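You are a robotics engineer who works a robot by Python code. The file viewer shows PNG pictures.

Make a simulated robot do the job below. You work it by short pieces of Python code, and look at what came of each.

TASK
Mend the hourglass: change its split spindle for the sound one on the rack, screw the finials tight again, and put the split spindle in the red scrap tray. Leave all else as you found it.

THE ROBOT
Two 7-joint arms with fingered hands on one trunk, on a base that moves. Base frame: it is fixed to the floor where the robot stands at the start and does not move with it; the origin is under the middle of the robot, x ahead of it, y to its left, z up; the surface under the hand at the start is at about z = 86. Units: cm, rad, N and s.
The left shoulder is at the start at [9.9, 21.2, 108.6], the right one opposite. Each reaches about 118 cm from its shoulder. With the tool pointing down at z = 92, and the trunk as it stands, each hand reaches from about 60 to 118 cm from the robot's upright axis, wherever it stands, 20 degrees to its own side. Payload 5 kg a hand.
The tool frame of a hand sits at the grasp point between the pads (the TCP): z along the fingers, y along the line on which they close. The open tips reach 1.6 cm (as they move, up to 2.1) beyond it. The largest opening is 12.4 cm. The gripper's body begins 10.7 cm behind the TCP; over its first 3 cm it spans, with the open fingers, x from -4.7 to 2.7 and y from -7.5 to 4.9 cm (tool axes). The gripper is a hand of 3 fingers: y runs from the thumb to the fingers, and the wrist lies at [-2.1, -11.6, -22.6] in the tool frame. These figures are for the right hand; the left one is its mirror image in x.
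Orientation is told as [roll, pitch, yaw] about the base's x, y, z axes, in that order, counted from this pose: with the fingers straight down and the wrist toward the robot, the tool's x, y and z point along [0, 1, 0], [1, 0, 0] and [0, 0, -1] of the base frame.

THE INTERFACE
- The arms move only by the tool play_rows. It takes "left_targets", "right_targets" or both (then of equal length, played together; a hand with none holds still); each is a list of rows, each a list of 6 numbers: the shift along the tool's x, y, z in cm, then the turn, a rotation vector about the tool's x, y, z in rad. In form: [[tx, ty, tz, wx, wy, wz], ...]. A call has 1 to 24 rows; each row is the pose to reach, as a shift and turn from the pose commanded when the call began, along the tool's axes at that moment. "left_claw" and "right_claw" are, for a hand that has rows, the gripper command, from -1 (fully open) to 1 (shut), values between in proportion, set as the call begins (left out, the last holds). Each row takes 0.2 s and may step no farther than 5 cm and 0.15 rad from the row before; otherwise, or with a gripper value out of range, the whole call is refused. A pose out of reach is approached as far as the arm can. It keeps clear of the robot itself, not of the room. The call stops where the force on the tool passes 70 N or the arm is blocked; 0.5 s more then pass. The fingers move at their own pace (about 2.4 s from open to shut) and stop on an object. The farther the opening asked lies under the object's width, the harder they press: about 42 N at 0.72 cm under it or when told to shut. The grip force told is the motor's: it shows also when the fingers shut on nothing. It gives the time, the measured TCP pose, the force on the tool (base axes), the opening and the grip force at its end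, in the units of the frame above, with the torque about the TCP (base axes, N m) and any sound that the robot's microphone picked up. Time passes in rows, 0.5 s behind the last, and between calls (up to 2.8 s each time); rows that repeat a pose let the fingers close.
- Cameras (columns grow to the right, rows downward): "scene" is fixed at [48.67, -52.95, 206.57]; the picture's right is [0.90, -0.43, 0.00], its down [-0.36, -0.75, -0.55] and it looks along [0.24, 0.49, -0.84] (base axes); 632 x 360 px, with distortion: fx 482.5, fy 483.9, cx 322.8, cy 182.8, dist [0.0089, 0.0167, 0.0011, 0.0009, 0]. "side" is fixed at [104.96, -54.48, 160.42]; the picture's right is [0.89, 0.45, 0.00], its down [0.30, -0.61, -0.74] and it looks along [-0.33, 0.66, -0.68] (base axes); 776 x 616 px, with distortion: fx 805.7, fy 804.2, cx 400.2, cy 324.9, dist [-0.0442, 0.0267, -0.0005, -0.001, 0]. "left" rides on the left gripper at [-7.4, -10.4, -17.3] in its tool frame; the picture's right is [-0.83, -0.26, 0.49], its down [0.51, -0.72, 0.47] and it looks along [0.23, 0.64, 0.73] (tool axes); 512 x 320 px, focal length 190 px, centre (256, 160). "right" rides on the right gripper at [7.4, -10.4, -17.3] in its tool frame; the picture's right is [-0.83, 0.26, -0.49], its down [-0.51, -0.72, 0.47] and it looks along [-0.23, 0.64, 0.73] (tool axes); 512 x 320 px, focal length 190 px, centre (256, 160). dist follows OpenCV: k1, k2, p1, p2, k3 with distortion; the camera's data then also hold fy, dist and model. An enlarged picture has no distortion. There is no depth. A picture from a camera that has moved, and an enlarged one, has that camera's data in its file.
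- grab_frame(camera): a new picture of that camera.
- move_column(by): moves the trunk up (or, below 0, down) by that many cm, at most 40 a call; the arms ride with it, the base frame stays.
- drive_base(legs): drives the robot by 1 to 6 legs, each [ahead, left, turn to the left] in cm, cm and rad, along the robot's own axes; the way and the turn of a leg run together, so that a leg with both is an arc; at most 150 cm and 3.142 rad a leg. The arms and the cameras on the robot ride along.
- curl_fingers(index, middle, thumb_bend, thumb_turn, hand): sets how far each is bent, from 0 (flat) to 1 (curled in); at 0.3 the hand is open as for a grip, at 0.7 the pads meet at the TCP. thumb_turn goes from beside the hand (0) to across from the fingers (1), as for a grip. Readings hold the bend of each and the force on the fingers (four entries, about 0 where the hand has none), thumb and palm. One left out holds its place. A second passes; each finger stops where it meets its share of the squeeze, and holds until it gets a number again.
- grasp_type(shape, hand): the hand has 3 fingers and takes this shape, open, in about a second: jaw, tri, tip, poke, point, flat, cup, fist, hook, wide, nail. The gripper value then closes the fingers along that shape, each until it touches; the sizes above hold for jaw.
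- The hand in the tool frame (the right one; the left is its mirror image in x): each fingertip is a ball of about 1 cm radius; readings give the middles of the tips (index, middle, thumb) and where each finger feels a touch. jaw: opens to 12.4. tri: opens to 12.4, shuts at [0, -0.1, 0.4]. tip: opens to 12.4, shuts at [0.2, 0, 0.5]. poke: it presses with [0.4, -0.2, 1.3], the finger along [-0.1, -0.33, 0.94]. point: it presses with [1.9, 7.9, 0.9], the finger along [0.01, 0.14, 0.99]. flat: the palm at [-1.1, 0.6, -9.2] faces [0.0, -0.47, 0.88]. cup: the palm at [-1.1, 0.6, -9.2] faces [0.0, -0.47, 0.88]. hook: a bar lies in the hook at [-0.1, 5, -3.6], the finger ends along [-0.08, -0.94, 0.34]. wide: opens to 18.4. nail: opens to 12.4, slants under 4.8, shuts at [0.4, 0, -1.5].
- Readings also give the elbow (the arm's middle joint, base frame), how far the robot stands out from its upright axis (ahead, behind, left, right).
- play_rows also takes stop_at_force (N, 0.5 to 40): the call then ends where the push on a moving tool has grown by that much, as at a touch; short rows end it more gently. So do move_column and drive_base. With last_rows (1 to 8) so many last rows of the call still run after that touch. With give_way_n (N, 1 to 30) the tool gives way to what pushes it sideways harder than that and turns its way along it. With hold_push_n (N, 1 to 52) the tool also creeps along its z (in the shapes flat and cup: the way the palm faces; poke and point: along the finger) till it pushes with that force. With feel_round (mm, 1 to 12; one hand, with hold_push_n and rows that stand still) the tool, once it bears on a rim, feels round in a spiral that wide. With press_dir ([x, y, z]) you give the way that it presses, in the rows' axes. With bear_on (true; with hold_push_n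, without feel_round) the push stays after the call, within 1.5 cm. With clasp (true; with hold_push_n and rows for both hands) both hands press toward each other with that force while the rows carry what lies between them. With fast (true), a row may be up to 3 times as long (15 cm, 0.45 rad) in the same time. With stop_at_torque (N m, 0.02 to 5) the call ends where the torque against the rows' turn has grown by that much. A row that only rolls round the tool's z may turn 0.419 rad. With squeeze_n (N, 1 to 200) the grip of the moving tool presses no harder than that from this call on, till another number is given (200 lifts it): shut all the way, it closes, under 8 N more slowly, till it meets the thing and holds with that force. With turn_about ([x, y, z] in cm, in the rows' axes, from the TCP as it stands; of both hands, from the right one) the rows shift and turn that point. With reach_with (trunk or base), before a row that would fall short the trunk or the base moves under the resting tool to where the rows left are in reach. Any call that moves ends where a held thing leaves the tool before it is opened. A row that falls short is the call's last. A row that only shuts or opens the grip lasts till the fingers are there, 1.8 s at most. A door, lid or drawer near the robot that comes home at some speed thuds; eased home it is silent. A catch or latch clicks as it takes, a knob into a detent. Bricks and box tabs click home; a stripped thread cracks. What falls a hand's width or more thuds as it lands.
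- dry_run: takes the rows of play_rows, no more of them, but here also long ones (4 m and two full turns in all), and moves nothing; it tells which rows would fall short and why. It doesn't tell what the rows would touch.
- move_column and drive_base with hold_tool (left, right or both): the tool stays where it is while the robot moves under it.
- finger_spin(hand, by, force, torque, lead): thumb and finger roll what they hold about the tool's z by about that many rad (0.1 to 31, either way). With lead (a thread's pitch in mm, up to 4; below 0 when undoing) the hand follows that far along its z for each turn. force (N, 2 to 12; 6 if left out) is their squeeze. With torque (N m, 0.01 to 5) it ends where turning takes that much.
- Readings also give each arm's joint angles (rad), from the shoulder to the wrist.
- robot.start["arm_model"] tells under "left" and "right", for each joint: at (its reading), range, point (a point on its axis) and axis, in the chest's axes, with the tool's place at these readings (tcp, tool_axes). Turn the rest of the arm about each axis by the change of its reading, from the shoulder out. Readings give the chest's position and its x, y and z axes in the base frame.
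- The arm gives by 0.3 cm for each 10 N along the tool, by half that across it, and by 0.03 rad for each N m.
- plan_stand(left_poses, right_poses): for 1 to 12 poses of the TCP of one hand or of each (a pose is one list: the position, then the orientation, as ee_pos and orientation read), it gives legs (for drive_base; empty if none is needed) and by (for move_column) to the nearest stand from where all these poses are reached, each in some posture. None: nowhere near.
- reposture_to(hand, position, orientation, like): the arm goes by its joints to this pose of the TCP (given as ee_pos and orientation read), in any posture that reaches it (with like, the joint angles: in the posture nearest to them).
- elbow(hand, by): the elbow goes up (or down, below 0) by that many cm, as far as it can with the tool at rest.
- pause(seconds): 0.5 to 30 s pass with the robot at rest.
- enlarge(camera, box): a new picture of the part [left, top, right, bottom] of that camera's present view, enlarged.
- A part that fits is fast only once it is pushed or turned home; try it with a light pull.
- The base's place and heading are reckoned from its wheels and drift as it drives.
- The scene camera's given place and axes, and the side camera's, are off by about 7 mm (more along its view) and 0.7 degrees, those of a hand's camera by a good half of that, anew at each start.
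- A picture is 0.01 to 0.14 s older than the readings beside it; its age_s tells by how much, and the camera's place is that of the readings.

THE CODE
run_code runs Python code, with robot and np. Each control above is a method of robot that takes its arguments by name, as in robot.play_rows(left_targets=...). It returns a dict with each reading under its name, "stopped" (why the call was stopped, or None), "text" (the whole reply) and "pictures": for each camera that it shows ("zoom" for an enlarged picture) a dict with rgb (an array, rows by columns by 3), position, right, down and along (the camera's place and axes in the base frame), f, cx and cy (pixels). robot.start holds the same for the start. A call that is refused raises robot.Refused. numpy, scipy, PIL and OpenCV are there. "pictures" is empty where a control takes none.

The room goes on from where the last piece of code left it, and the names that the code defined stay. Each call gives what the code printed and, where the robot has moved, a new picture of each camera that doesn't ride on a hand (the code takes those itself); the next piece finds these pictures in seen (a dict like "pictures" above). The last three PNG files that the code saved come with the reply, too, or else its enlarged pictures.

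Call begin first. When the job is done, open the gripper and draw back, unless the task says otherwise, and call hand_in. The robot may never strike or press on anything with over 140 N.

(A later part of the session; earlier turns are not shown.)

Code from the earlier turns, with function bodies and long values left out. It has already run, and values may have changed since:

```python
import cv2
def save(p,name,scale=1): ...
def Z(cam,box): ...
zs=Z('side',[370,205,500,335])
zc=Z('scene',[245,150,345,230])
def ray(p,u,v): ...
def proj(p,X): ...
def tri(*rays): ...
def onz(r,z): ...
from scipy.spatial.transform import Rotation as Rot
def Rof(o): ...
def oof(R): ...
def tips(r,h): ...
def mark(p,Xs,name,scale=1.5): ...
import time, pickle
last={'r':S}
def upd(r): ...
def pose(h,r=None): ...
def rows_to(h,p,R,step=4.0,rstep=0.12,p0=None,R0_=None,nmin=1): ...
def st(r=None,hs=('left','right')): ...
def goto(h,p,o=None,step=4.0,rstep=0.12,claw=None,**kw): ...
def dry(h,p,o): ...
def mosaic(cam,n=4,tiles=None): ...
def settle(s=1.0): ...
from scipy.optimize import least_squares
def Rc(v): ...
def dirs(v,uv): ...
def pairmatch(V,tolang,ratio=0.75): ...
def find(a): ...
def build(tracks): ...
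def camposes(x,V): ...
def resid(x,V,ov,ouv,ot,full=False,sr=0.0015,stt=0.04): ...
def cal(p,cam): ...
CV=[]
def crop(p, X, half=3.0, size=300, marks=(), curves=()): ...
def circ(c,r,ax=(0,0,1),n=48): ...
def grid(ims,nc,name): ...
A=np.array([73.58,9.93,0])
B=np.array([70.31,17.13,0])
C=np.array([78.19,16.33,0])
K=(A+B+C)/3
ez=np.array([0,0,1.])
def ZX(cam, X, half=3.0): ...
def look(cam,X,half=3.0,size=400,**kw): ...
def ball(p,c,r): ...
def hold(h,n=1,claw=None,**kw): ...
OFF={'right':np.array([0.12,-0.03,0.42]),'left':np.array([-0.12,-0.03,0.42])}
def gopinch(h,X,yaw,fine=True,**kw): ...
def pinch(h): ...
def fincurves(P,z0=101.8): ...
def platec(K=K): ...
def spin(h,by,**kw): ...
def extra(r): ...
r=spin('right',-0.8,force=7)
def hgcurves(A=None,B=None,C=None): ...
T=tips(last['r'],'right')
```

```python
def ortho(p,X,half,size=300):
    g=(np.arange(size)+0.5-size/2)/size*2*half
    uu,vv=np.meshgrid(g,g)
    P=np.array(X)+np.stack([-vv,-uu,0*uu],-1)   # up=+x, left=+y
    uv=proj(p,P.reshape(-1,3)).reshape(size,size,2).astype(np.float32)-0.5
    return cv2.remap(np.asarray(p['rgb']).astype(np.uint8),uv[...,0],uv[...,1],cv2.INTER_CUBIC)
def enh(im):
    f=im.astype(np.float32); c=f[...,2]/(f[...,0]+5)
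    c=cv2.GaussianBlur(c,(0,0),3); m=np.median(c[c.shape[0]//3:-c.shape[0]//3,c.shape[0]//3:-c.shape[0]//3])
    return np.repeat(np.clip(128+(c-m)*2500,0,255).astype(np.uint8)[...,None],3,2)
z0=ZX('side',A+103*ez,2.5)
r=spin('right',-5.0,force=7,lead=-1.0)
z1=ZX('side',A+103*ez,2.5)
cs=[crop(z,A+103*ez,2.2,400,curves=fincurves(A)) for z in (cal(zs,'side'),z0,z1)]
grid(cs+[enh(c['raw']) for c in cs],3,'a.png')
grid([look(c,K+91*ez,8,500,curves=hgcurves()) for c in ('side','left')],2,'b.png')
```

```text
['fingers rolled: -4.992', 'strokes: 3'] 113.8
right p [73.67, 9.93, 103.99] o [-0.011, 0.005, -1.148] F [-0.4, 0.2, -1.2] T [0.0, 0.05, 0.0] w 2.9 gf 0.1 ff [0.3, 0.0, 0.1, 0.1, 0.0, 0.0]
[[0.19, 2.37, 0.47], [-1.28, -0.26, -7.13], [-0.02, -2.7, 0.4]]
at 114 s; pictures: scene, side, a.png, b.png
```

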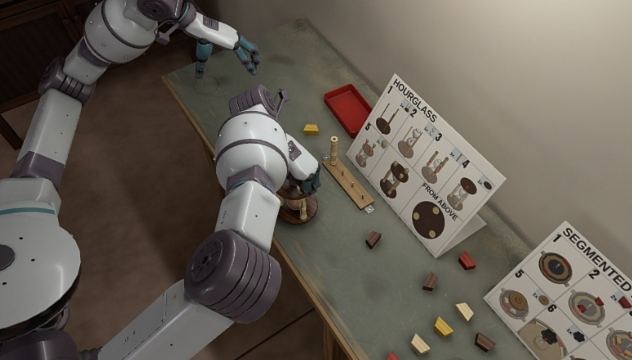

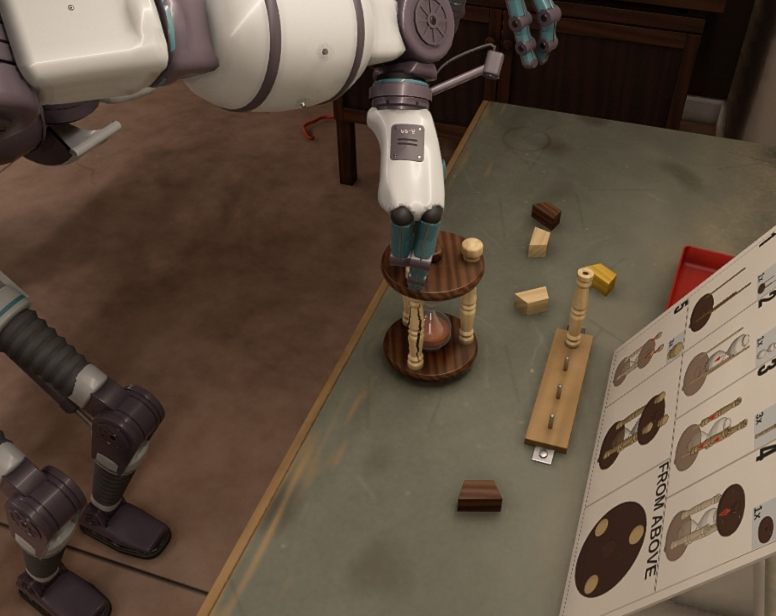

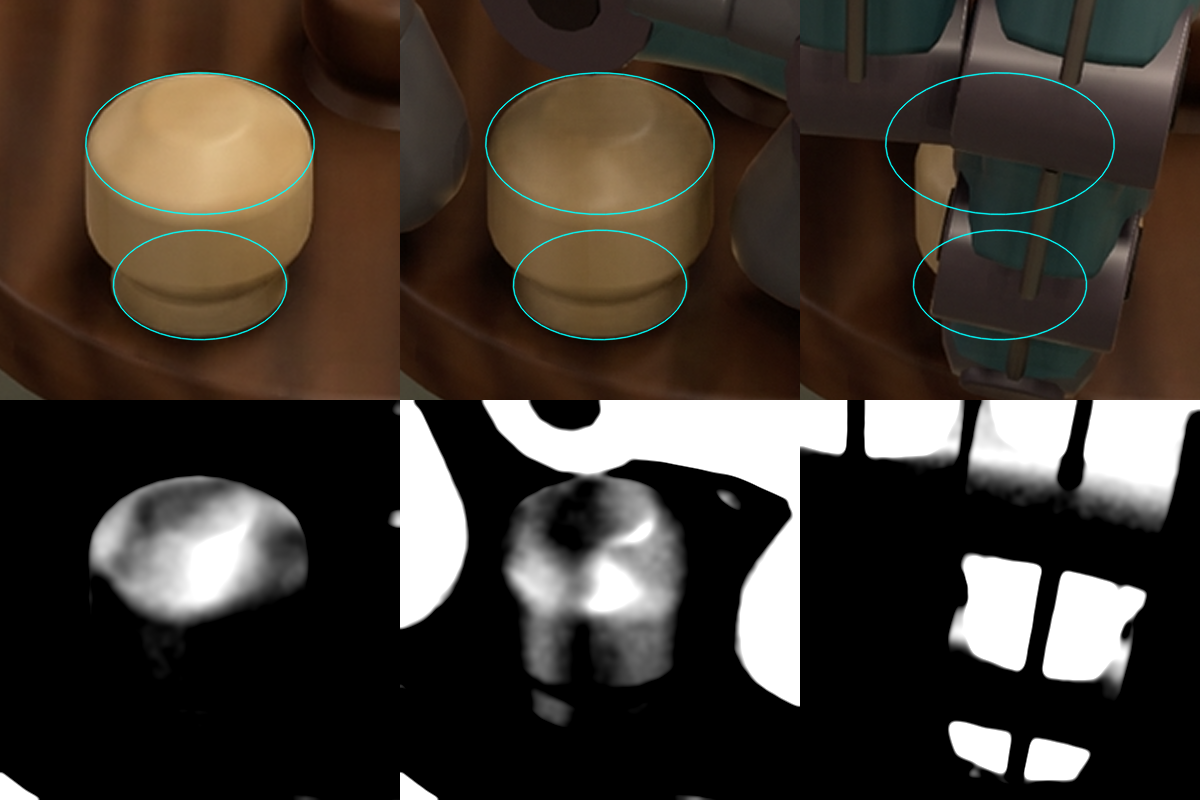

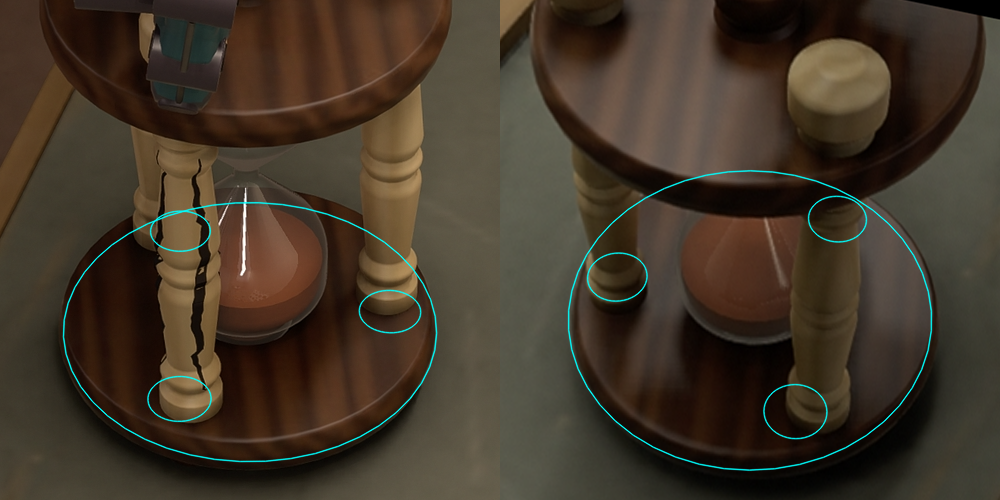

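```python
print(last['r']['text'])
T=tips(last['r'],'right')
grid([look(c,A+103*ez,5,500,marks=T) for c in ('side','right','left')],3,'a.png')
```

```text
clock: 113.8
left_ee_pos: [68.13, 44.2, 116.08]
left_orientation: [0.007, -0.004, -0.3]
left_wrist_force: [0.1, 0.3, 0.2]
left_mean force: [-0.2, 0.01, 0.14]
left_ft_torque: [0.01, 0.01, 0.02]
left_gripper_width: 12.41
left_finger_force: 0.1
left_shape: jaw
left_bend: [0.3, 0.3, 0.3, 0.97]
left_finger forces: [0.1, 0.0, 0.0, 0.0, 0.1, 0.0]
left_fingertips: [[-0.91, 7.04, 0.45], [1.62, 7.15, 0.47], [-0.04, -7.22, 0.16]]
left_joint angles: [2.059, 1.229, -0.719, 1.801, 1.522, -1.655, 0.223]
left_elbow: [28.1, 65.24, 109.37]
right_ee_pos: [73.67, 9.93, 103.99]
right_orientation: [-0.011, 0.005, -1.148]
right_wrist_force: [-0.4, 0.2, -1.2]
right_mean force: [0.15, -0.47, -0.29]
right_ft_torque: [0.0, 0.05, 0.0]
right_gripper_width: 2.9
right_finger_force: 0.1
right_shape: tip
right_bend: [0.61, 1.0, 0.6, 1.0]
right_finger forces: [0.3, 0.0, 0.1, 0.1, 0.0, 0.0]
right_fingertips: [[0.19, 2.37, 0.47], [-1.28, -0.26, -7.13], [-0.02, -2.7, 0.4]]
right_touch: [[0.09, 1.34, 0.53], -, -]
right_joint angles: [2.815, 0.044, -1.988, 1.485, -1.333, 1.785, -0.77]
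right_elbow: [49.83, -19.84, 135.79]
trunk travel left (down, up): [-28.1, 28.3]
robot x, y, heading: [0.25, -0.13, -0.001]
stands out: [78.6, 29.6, 74.3, 29.2]
chest position: [8.13, -0.05, 110.33]
chest axes: [[0.8103, 0.0, -0.586], [0.0, 1.0, 0.0], [0.586, 0.0, 0.8103]]
fingers rolled: -4.992
strokes: 3
at 114 s; pictures: a.png
```

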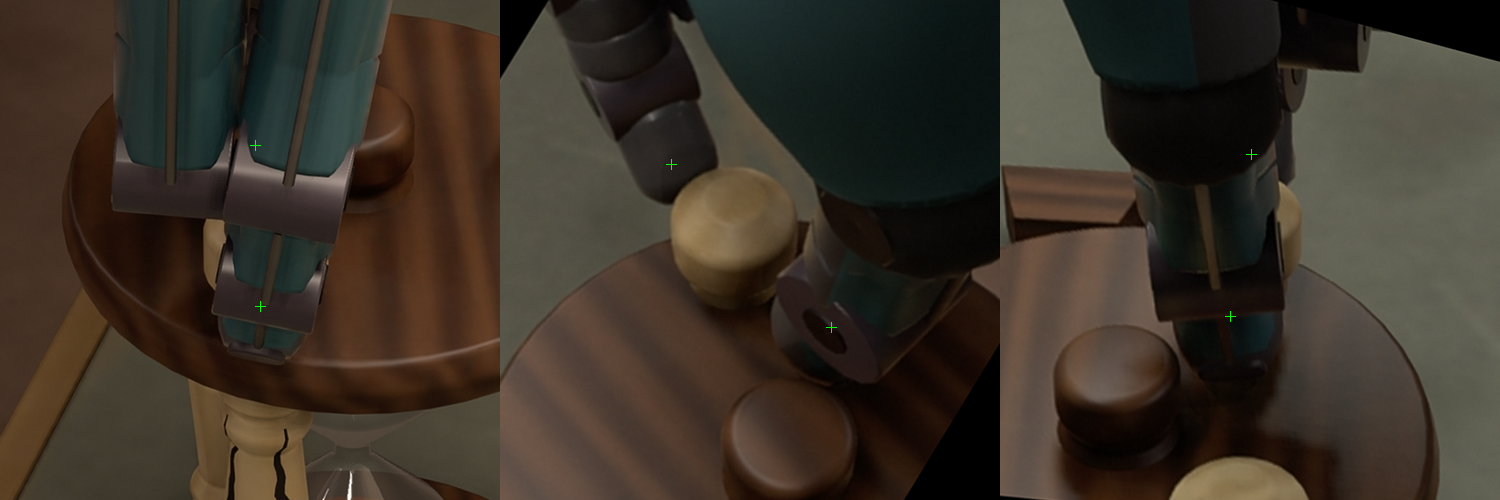

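```python
p,R=pose('right')
goto('right',p+[0.05,-0.1,0],R); goto('right',p+[0.05,-0.1,5],R,step=0.8); st(hs=['right'])
goto('right',[74,0,113],[0,0,0.3]); settle(); st(hs=['right'])
def views3(X,half,cams_=('side','right','left')): return [ZX(c,X,half) for c in cams_]
ims=[]
ZZ={n:views3(P+103*ez,2.5) for n,P in zip('ABC',(A,B,C))}
for n,P in zip('ABC',(A,B,C)): ims+=[crop(z,P+103*ez,2.5,400,curves=fincurves(P)) for z in ZZ[n]]
grid(ims,3,'a.png')
```

```text
right p [73.78, 10.03, 109.05] o [-0.011, 0.005, -1.148] F [-0.1, 0.6, -1.0] T [0.01, -0.05, 0.02] w 3.05 gf 0.0 ff [0.0, 0.0, 0.0, 0.1, 0.1, 0.1]
right p [73.99, -0.24, 112.93] o [-0.008, -0.003, 0.299] F [-0.6, -0.3, 0.0] T [-0.01, -0.03, -0.02] w 3.05 gf 0.1 ff [0.0, 0.0, 0.1, 0.0, 0.0, 0.1]
at 120 s; pictures: scene, side, a.png
```

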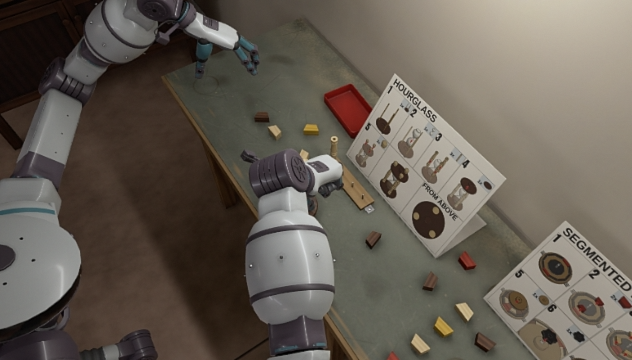

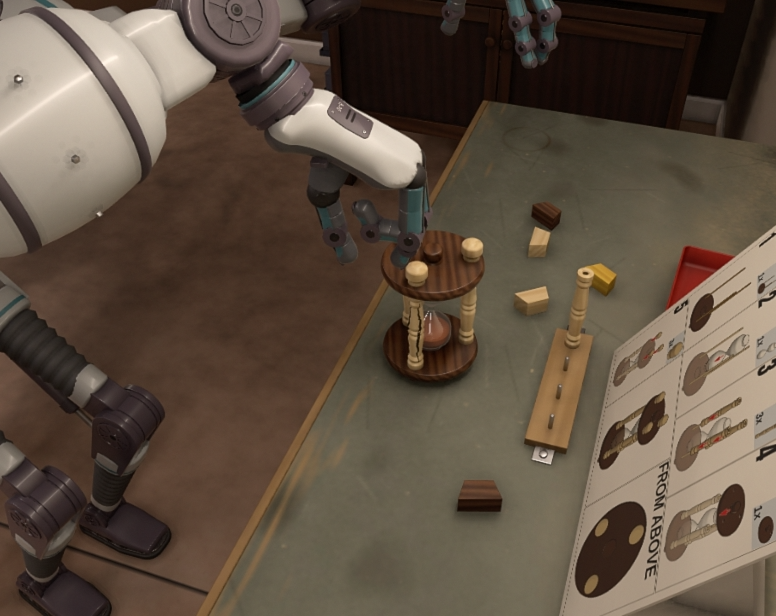

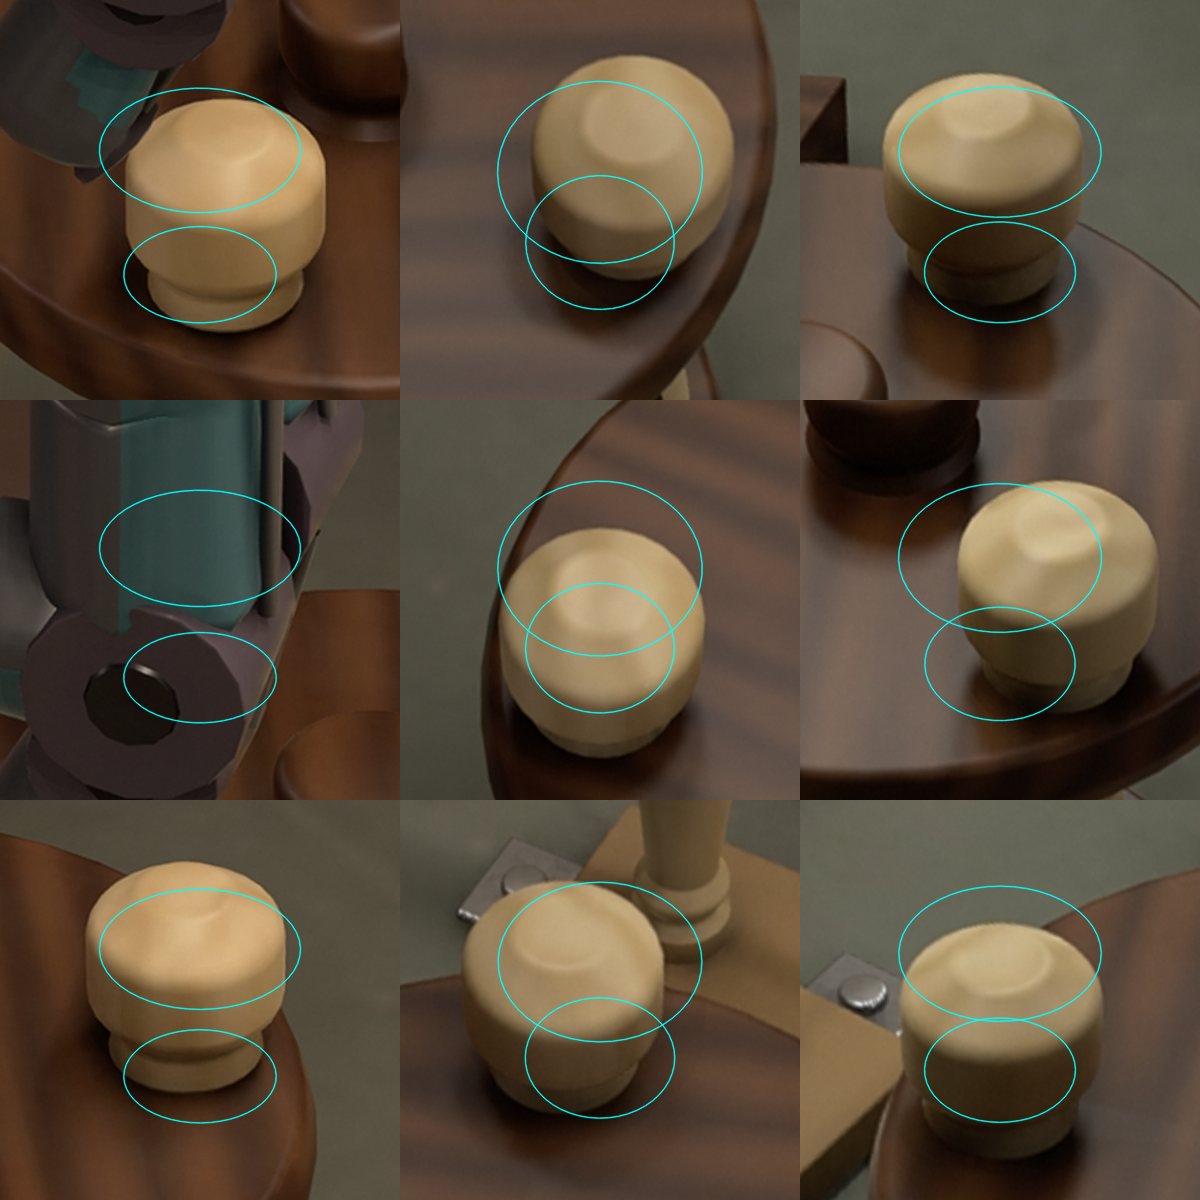

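```python
from scipy.ndimage import map_coordinates,gaussian_filter
def sil(q,X,prof,ax=(0,0,1),n=72):
    # outline points (3D) of the convex hull of a turned profile, with image normals
    ax=np.array(ax,float); ax/=np.linalg.norm(ax)
    P=np.vstack([circ(np.array(X)+z*ax,r,ax,72) for z,r in prof]); uv=proj(q,P)
    t=np.linspace(0,2*np.pi,n,endpoint=False); N=np.c_[np.cos(t),np.sin(t)]
    h=cv2.convexHull(uv.astype(np.float32),returnPoints=False).ravel()
    hp=uv[h]; hP=P[h]; seg=np.roll(hp,-1,0)-hp; L=np.linalg.norm(seg,axis=1); cum=np.r_[0,np.cumsum(L)]
    s=np.linspace(0,cum[-1],n,endpoint=False); i=np.searchsorted(cum,s,side='right')-1; f=((s-cum[i])/L[i])[:,None]
    P3=hP[i]*(1-f)+np.roll(hP,-1,0)[i]*f; p2=hp[i]*(1-f)+np.roll(hp,-1,0)[i]*f
    nn=np.c_[seg[i,1],-seg[i,0]]/L[i][:,None]; nn*=np.sign(((p2-uv.mean(0))*nn).sum(1))[:,None]
    return P3,p2,nn
def woodness(im):
    f=im.astype(np.float32); return gaussian_filter(f[...,1]+0.8*(f[...,0]-f[...,2]),1.0)
def edges(W,p2,nn,rng,sign=-1):
    s=np.arange(-rng,rng+0.01,0.5); Q=p2[:,None]+s[None,:,None]*nn[:,None]
    v=map_coordinates(W,[Q[...,1]-0.5,Q[...,0]-0.5],order=1,mode='nearest')
    g=np.gradient(np.log(np.maximum(v,0)+15),axis=1); g=g*sign if sign else np.abs(g)
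    k=g.argmax(1); return s[k],g.max(1)
FIN=[(0,0.95),(0.3,0.95),(0.85,1.22),(1.0,1.24),(1.8,1.24),(2.0,1.17),(2.5,0.55)]
def fitobj(pics,X,prof=FIN,half=2.8,rngs=(0.7,0.35,0.15,0.08),fixz=False,mid=1.3,show=True,sign=-1,gmin=0.01):
    X=np.array(X,float); qs=[crop(p,X+mid*ez,half,300) for p in pics]; Ws=[woodness(q['raw']) for q in qs]; k=150/half
    for rg in rngs:
        obs=[]
        for q,W in zip(qs,Ws):
            P3,p2,nn=sil(q,X,prof); d,g=edges(W,p2,nn,rg*k,sign); ok=g>gmin
            obs.append((q,P3[ok],(p2+d[:,None]*nn)[ok],nn[ok]))
        def f(dx):
            D=np.r_[dx[:2],0 if fixz else dx[2]]
            return np.concatenate([((np.atleast_2d(proj(q,P3+D))-e)*nn).sum(1)/k for q,P3,e,nn in obs if len(P3)>1]+[dx*0.01])
        s=least_squares(f,np.zeros(3),loss='cauchy',f_scale=max(rg/8,0.02)); X=X+np.r_[s.x[:2],0 if fixz else s.x[2]]
    err=np.median(np.abs(s.fun))
    ims=[]
    for q in qs:
        im=q['raw'].copy(); P3,p2,nn=sil(q,X,prof)
        for u,v in p2: cv2.circle(im,(int(u),int(v)),1,(0,255,255),-1)
        ims.append(im)
    return X,err,ims
allims=[]
for n,P in zip('ABC',(A,B,C)):
    X,e,ims=fitobj([CV[i] for i in (3,4,8,10,11,15,16,17)],P+101.8*ez,rngs=(0.2,0.1,0.08)); print('before',n,X,e); allims+=ims[::2]
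save(np.vstack([np.hstack(allims[i:i+4]) for i in (0,4,8)]),'a.png')
allims=[];FP={}
for n,P,d in zip('ABC',(A,B,C),([0.4,-0.2,0],[-0.6,-0.3,0],[-0.3,0.4,0])):
    X,e,ims=fitobj(ZZ[n] if n!='B' else ZZ[n][1:],P+d+101.8*ez); print('now',n,X,e); allims+=ims; FP[n]=X
grid(allims,4,'b.png')
```

```text
before A [ 73.56   9.91 101.84] 0.014010742341259612
before B [ 70.26  17.18 101.86] 0.013960290808671387
before C [ 78.2   16.39 101.87] 0.013843767235779878
now A [ 74.04   9.71 101.99] 0.01692635302675544
now B [ 69.93  16.56 101.86] 0.026569495356007566
now C [ 77.88  16.66 101.95] 0.013225040089689537
at 120 s; pictures: a.png, b.png
```

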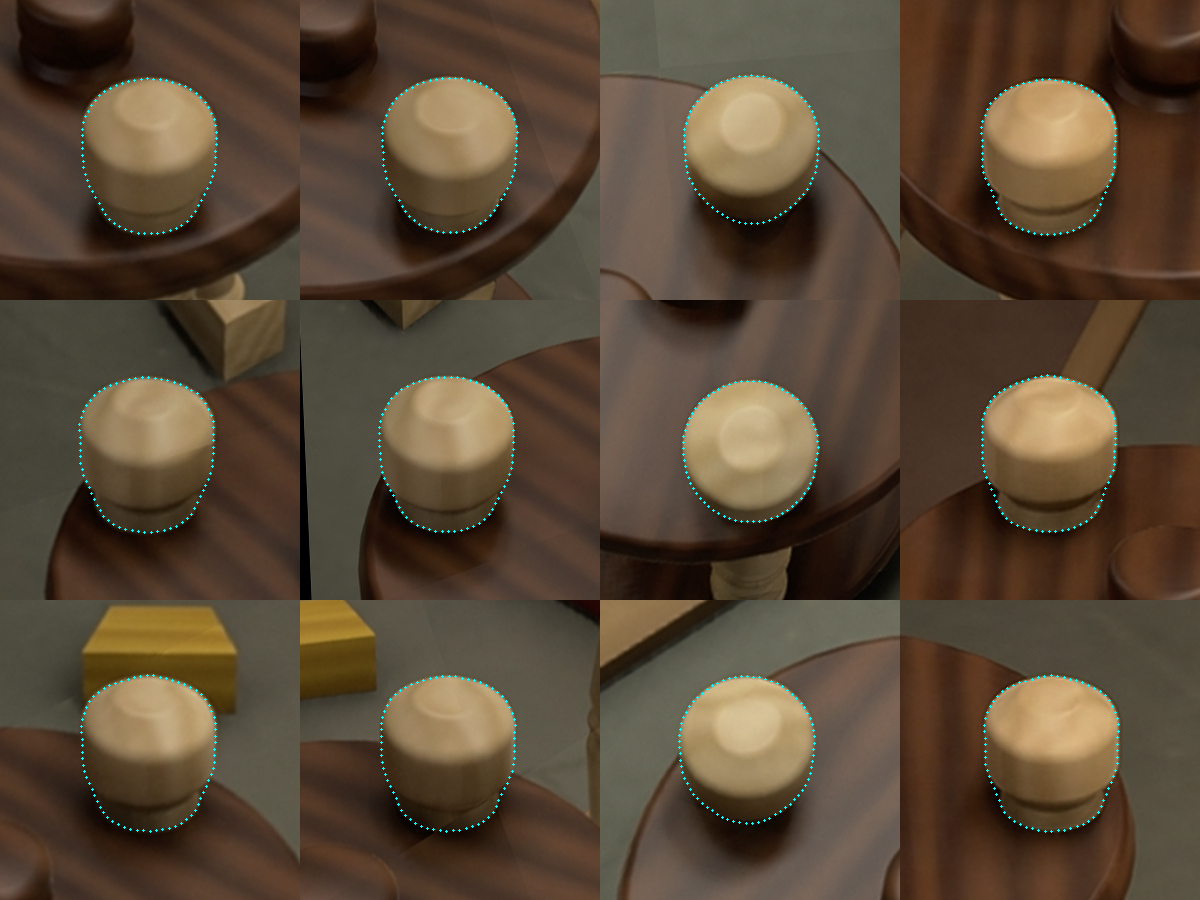

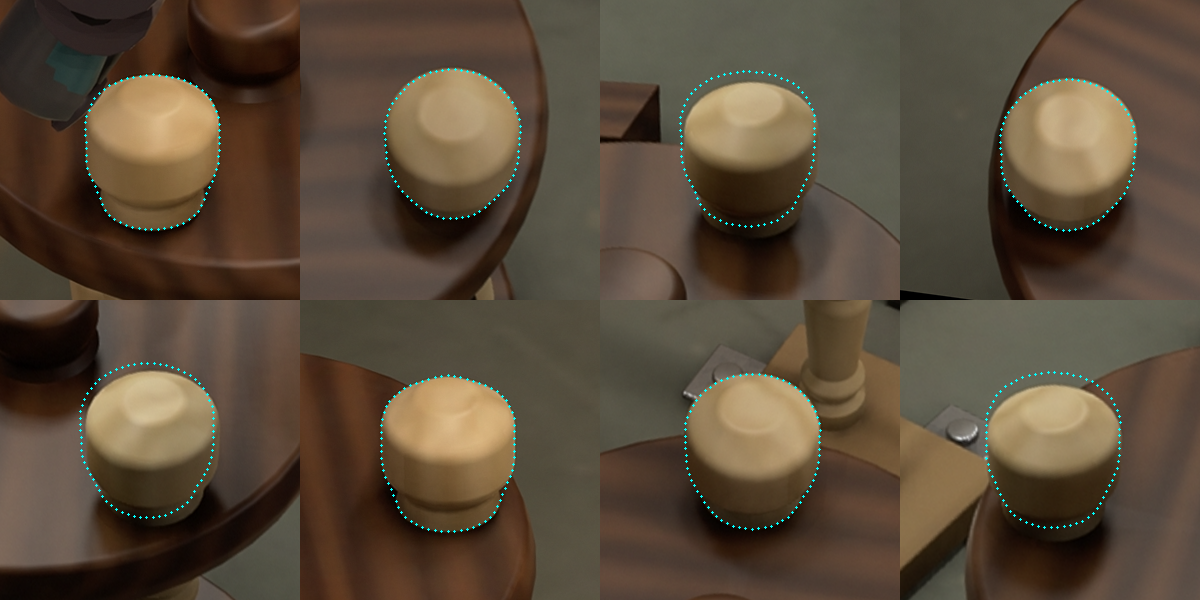

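```python
def arc(h,X0,X1,y0,y1,rstep=0.09,claw=None,**kw):
    # turn about the vertical through the pinch, from the present pose
    a,Ra=pose(h); n=int(min(24,max(1,np.ceil(abs(y1-y0)/rstep)))); rows=[]
    for i in range(1,n+1):
        t=i/n; R=Rof([0,0,y0+(y1-y0)*t]); p=np.array(X0)*(1-t)+np.array(X1)*t-R@OFF[h]
        rows.append(list(map(float,np.r_[Ra.T@(p-a),Rot.from_matrix(Ra.T@R).as_rotvec()])))
    ar={h+'_targets':rows}
    if claw is not None: ar[h+'_claw']=float(claw)
    r=upd(robot.play_rows(**ar,**kw))
    if r['stopped']: print('STOPPED:',r['stopped'])
    return r
def yawof(h): return last['r'][h+'_orientation'][2]
def sounds(r):
    known=('clock','left_','right_','trunk','robot x','stands','chest','right joints','left joints')
    e=[l for l in r['text'].split('\n') if not l.startswith(known)]
    if e: print('   >>',e)
def stroke(h,F,y0,y1,dz,sq=5,gz=1.45,openc=0.45,release=True,**kw):
    X=np.array(F)+gz*ez
    if abs(yawof(h)-y0)>0.03: arc(h,X,X,yawof(h),y0,0.1)
    gopinch(h,X,y0,fine=False)
    r=hold(h,5,1.0,squeeze_n=sq); r=hold(h,3); sounds(r); g0=pinch(h); F0=r.get(h+'_mean force')
    r=arc(h,X,X+dz*ez,y0,y1,**kw); sounds(r); Tq=r[h+'_ft_torque']
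    r=hold(h,3); sounds(r)
    print('grip',g0,'->',pinch(h),'yaw %.2f'%yawof(h),'w',r[h+'_gripper_width'],'F',F0,r.get(h+'_mean force'),'Tz',Tq[2],r[h+'_ft_torque'][2],'ff',r[h+'_finger forces'])
    if release: r=hold(h,4,openc); sounds(r)
hold('right',4,0.45)
FA=FP['A'].copy(); FA[2]=101.95
gopinch('right',FA+6*ez,0.1); gopinch('right',FA+1.45*ez,0.1,step=0.8,stop_at_force=4)
t=time.time()
stroke('right',FA,-0.55,0.65,0.02); print(time.time()-t)
X,e,ims=fitobj([ZX(c,FA+1.3*ez,2.8) for c in('side','right')],FA,rngs=(0.3,0.15,0.08)); print(X,e)
grid(ims,2,'a.png')
```

```text
grip [ 73.84   9.87 103.43] -> [ 73.95   9.71 103.52] yaw 0.65 w 2.23 F [-0.7, 0.22, -0.26] [0.34, 0.01, 0.46] Tz -0.08 -0.02 ff [3.0, 0.0, 0.0, 0.0, 2.9, 0.0]
22.23629927635193
[ 74.05   9.65 101.93] 0.02428423886218656
at 143 s; pictures: scene, side, a.png
```

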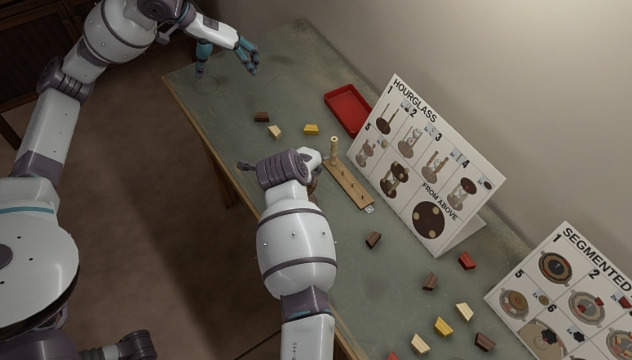

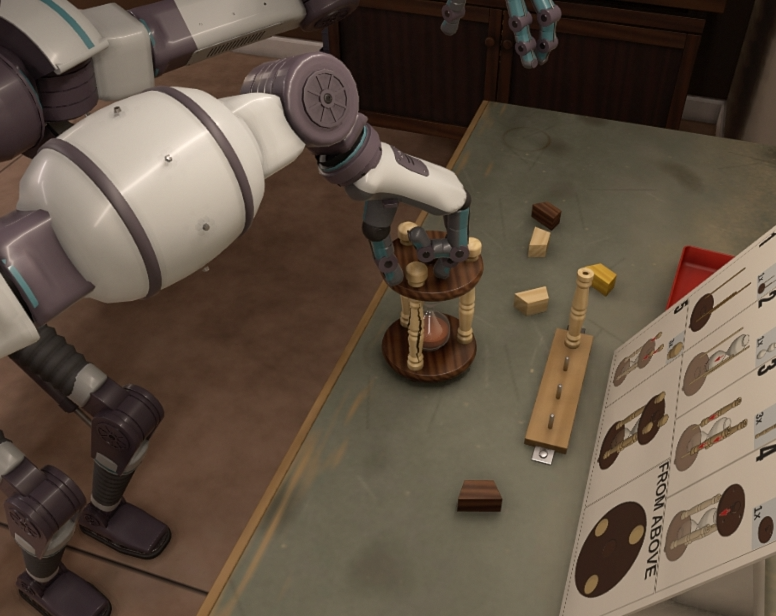

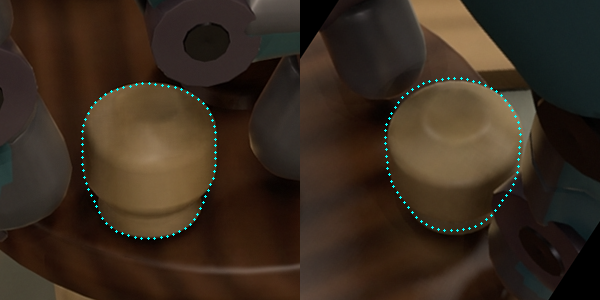

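```python
def up(h,dz,step=1.0,**kw):
    p,R=pose(h); return goto(h,p+dz*ez,R,step=step,**kw)
up('right',6); goto('right',[68,-14,114],[0,0,0.3]); settle()
def measure(names='ABC',cams_=('side','scene'),show='b.png',rngs=(0.7,0.35,0.15,0.08)):
    allims=[]; out={}
    for n in names:
        out[n]=[ZX(c,FP[n]+1.3*ez,2.8) for c in cams_]
        X,e,ims=fitobj(out[n],FP[n],rngs=rngs); print(n,X,round(e,3)); allims+=ims; FP[n]=X
    if show: grid(allims,len(cams_)*len(names) if len(names)*len(cams_)<5 else 3 if len(cams_)==3 else 4,show)
    Kc=sum(FP[n] for n in 'ABC')/3; print('K',Kc,'ang',[round(np.degrees(np.arctan2(*(FP[n]-Kc)[1::-1])),1) for n in 'ABC'])
    return out
FP0={}
for n,P in zip('ABC',(A,B,C)):
    FP0[n],e,ims=fitobj([cal(zs,'side'),cal(zc,'scene')],P+101.8*ez,rngs=(0.2,0.1,0.08)); print('orig',n,FP0[n])
zz=measure()
def con(im):
    f=cv2.GaussianBlur(im.astype(np.float32),(0,0),2); c=f[100:200,100:200].reshape(-1,3)
    return np.clip(128+(f-c.mean(0))*4,0,255).astype(np.uint8)
ims=[]
for n in 'ABC':
    ims+=[con(ortho(cal(zs,'side'),FP0[n]+2.2*ez,1.5)),con(ortho(zz[n][0],FP[n]+2.2*ez,1.5)),con(ortho(cal(zc,'scene'),FP0[n]+2.2*ez,1.5)),con(ortho(zz[n][1],FP[n]+2.2*ez,1.5))]
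grid(ims,4,'a.png')
```

```text
orig A [ 73.57   9.93 101.84]
orig B [ 70.27  17.18 101.86]
orig C [ 78.2   16.39 101.88]
A [ 74.04   9.68 101.92] 0.014
B [ 69.7   16.36 101.84] 0.013
C [ 77.65  16.76 101.87] 0.012
K [ 73.8   14.27 101.88] ang [np.float64(-87.0), np.float64(153.0), np.float64(32.9)]
at 148 s; pictures: scene, side, b.png, a.png
```

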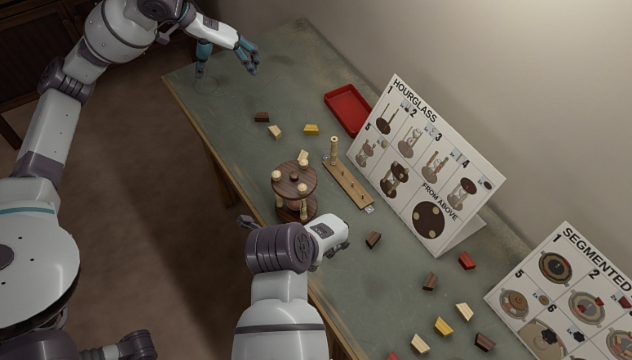

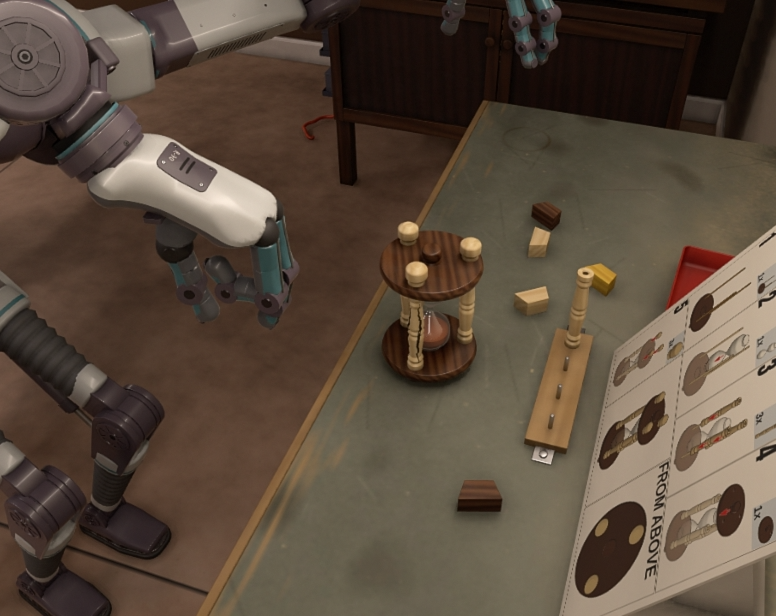

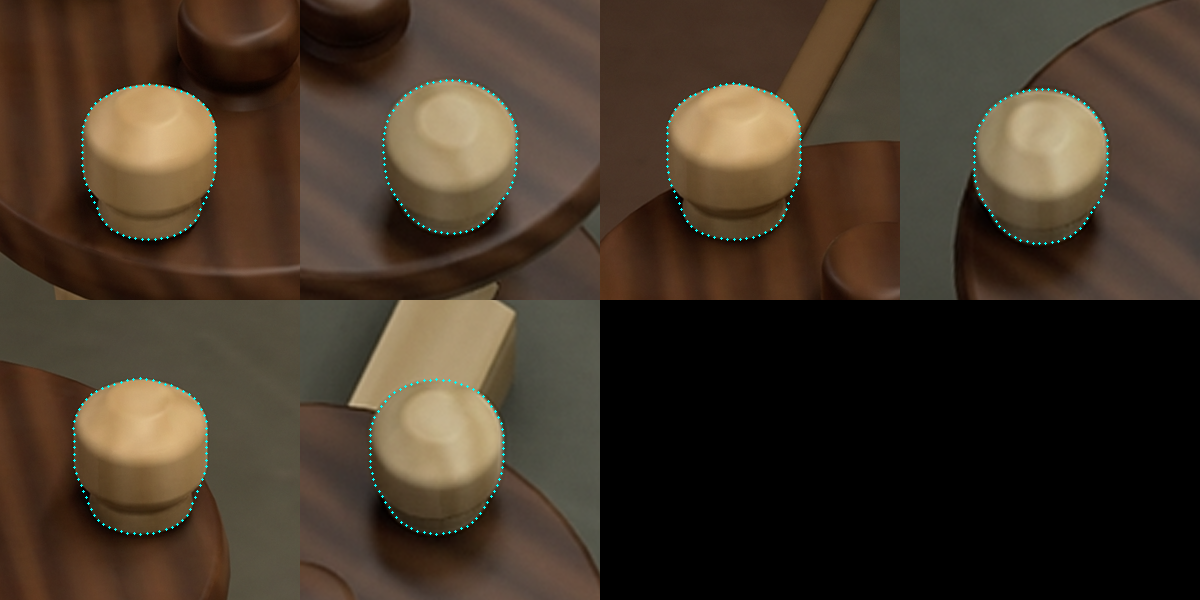

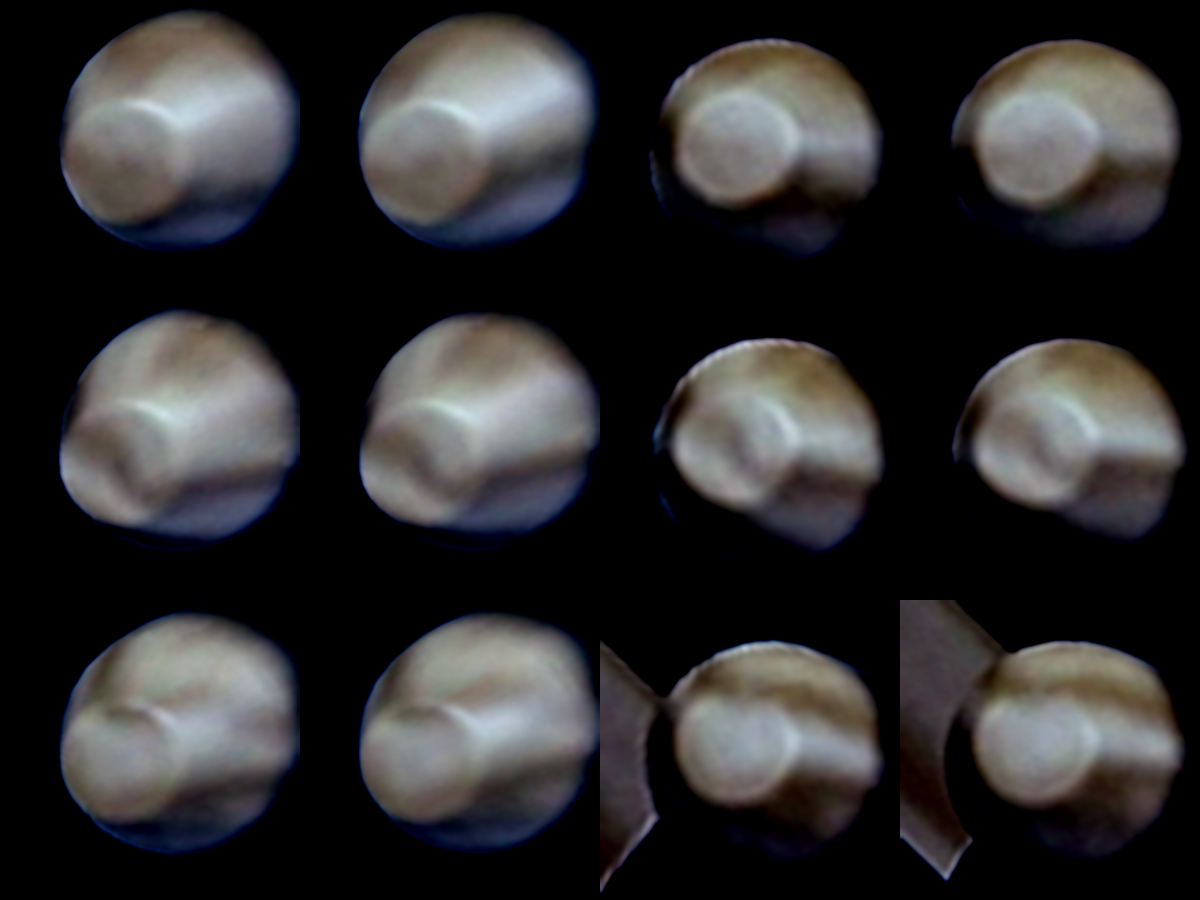

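```python
def Rside(h,a,p):
    z=np.array([np.cos(a)*np.cos(p),np.sin(a)*np.cos(p),-np.sin(p)])
    dn=-ez-z*np.dot(-ez,z); dn/=np.linalg.norm(dn)
    xx=dn if h=='left' else -dn
    return np.stack([xx,np.cross(z,xx),z],1)
for a,p_ in [(-30,10),(-45,10),(-60,10),(-90,10),(-120,10),(-45,25)]:
    R=Rside('left',np.radians(a),np.radians(p_)); P=FP['B' if a>-100 else 'C']*[1,1,0]+94.5*ez
    print(a,p_,oof(R),'wrist',P+R@[2.1,-11.6,-22.6]); print(dry('left',P,R))
```

```text
-30 10 [-1.4   0.    1.05] wrist [44.3  17.62 96.36]
every row is in reach
left fingertips at the last pose, as now bent (base frame): [[73.9, 22.3, 95.3], [73.6, 22.5, 92.8], [66.4, 10.0, 94.4]]
-45 10 [-1.4   0.    0.79] wrist [45.5  24.15 96.36]
every row is in reach
left fingertips at the last pose, as now bent (base frame): [[75.3, 21.0, 95.3], [75.1, 21.3, 92.8], [64.9, 11.2, 94.4]]
-60 10 [-1.4   0.    0.52] wrist [48.34 30.15 96.36]
every row is in reach
left fingertips at the last pose, as now bent (base frame): [[76.3, 19.5, 95.3], [76.2, 19.8, 92.8], [63.7, 12.6, 94.4]]
-90 10 [-1.4  0.   0. ] wrist [58.1  38.98 96.36]
every row is in reach
left fingertips at the last pose, as now bent (base frame): [[77.0, 15.8, 95.3], [77.1, 16.2, 92.8], [62.7, 16.2, 94.4]]
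-120 10 [-1.4   0.   -0.52] wrist [78.92 42.15 96.36]
every row is in reach
left fingertips at the last pose, as now bent (base frame): [[83.7, 12.8, 95.3], [83.9, 13.0, 92.8], [71.5, 20.2, 94.4]]
-45 25 [-1.13  0.    0.79] wrist [ 46.38  23.27 102.15]
every row is in reach
left fingertips at the last pose, as now bent (base frame): [[75.4, 20.9, 95.1], [74.8, 21.6, 92.8], [64.9, 11.2, 94.4]]
at 148 s; pictures: scene, side
```

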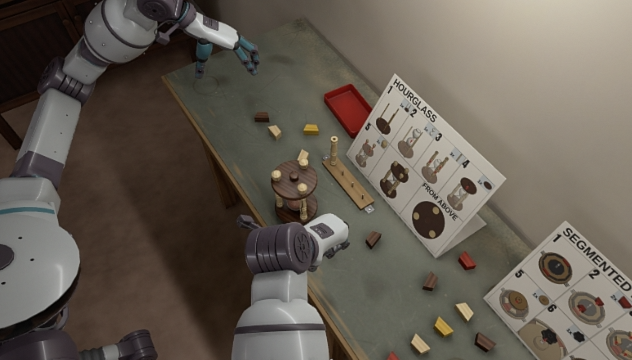

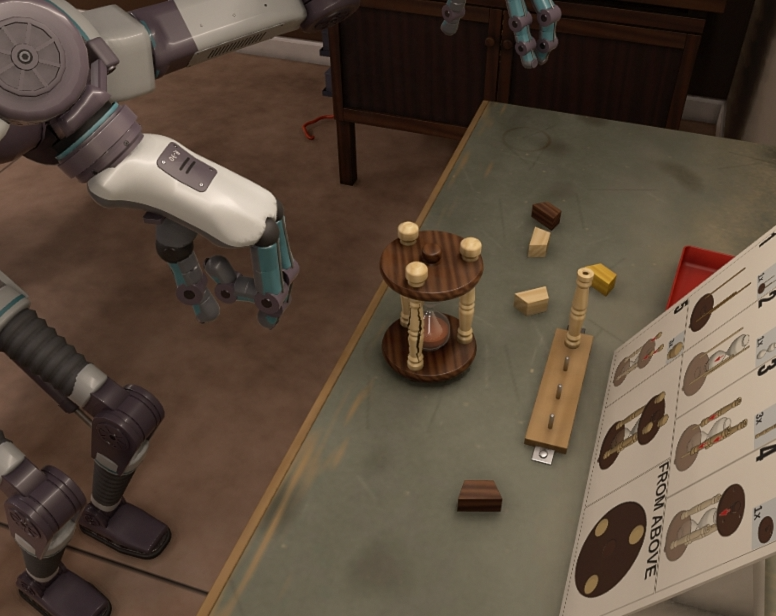

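```python
RL=Rside('left',np.radians(-35),np.radians(10))
PB=FP['B']*[1,1,0]+94.5*ez-RL[:,2]*0.35
goto('left',[60,30,112],RL,claw=0.3); st(hs=['left']); print(last['r']['left_elbow'],last['r']['left_joint angles'])
goto('left',PB-RL[:,2]*9,RL,step=2.5,stop_at_force=8); settle(); st(hs=['left']); print(last['r']['left_elbow'],last['r']['left_joint angles'],last['r']['left_fingertips'])
grid([look(c,PB,10,600,marks=[PB]) for c in ('scene','left')],2,'a.png')
```

```text
left p [61.89, 33.0, 112.95] o [-1.142, -0.147, 0.734] F [-0.3, 0.8, -0.1] T [0.02, 0.04, 0.03] w 4.25 gf 0.1 ff [0.1, 0.0, 0.0, 0.0, 0.0, 0.0]
[4.26, 68.67, 113.78] [1.813, 1.77, -0.948, 2.512, 0.714, -0.737, 2.342]
left p [61.85, 32.93, 112.64] o [-1.141, -0.147, 0.735] F [-0.5, -0.4, 0.0] T [0.0, -0.01, 0.0] w 4.25 gf 0.0 ff [0.0, 0.0, 0.1, 0.0, 0.1, 0.1]
[4.55, 68.8, 113.91] [1.81, 1.766, -0.949, 2.512, 0.71, -0.738, 2.342] [[-0.81, 3.11, 0.45], [1.45, 3.12, 0.54], [-0.01, -3.27, 0.31]]
at 153 s; pictures: scene, side, a.png
```

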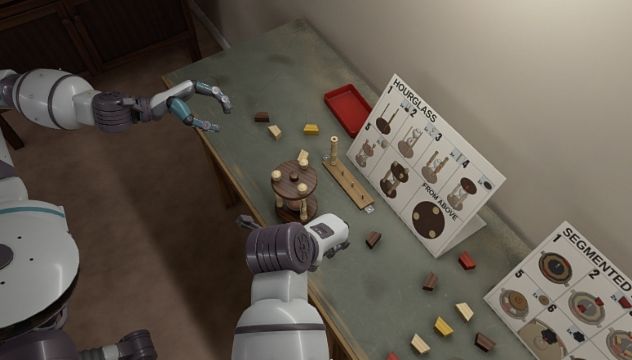

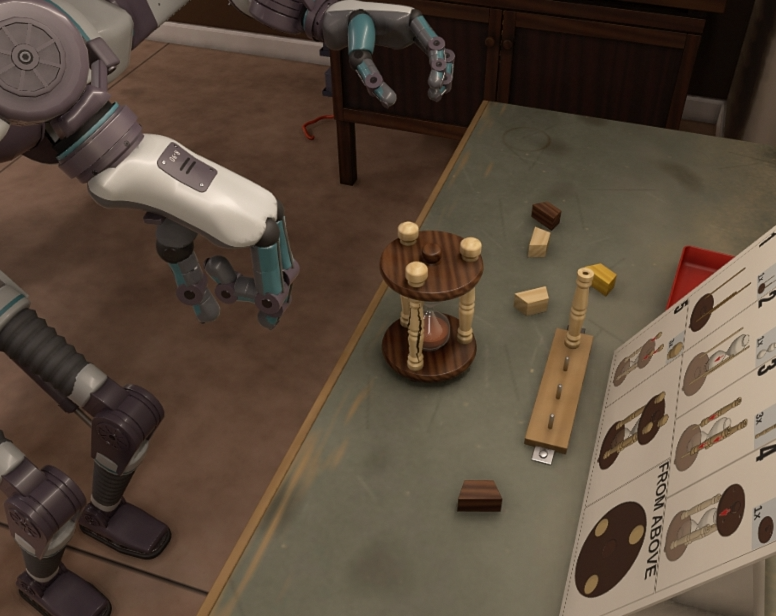

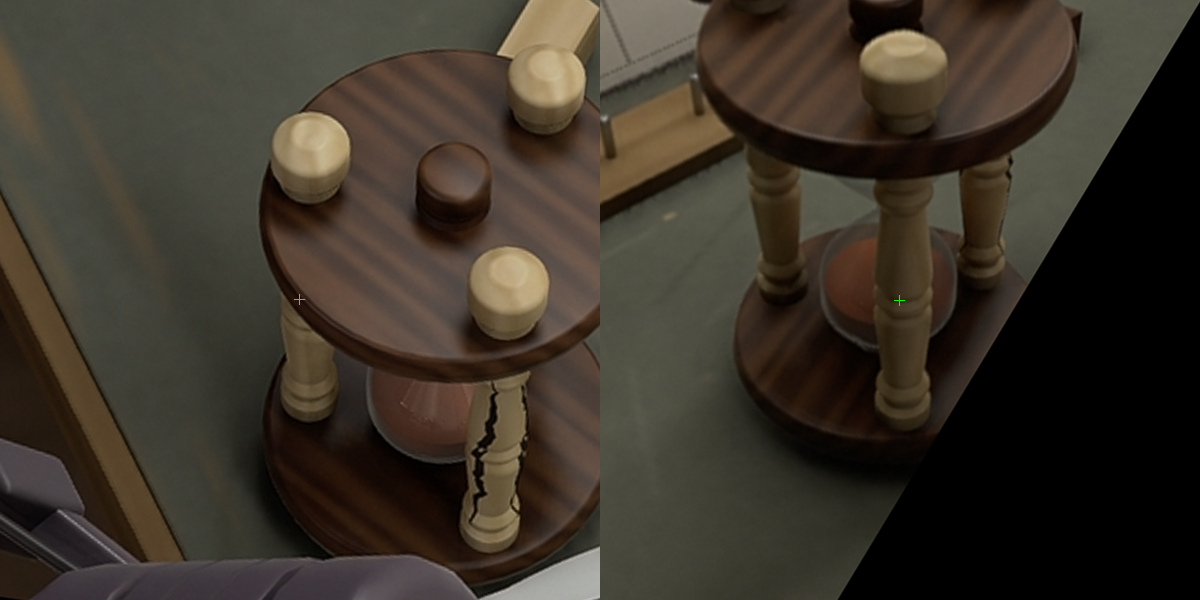

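```python
RL=Rside('left',np.radians(-45),np.radians(10))
PB=FP['B']*[1,1,0]+94.5*ez-RL[:,2]*0.35
W1=np.array([65,30,100.]); W2=PB-RL[:,2]*7
print(dry('left',W1,RL)); print(dry('left',W2,RL))
```

```text
left hand would fall short: row 1, 2 (row 1: joint 4 at its end (1 is at the shoulder); short by 5.6 cm and 0.122 rad; another posture of the arm reaches the last pose; with reach_with the robot looks for a place from which the rows are in reach)
left fingertips at the last pose, as now bent (base frame): [[67.7, 31.5, 100.7], [67.4, 31.8, 98.4], [62.9, 27.3, 99.9]]
left hand would fall short: row 1, 2, 3 (row 1: joint 4 at its end (1 is at the shoulder); short by 6.5 cm and 0.087 rad; the last pose is in reach with the trunk moved by 5.0 cm; with reach_with the robot looks for a place from which the rows are in reach)
left fingertips at the last pose, as now bent (base frame): [[67.2, 23.0, 96.4], [67.0, 23.3, 94.2], [62.5, 18.7, 95.7]]
at 153 s; pictures: scene, side
```

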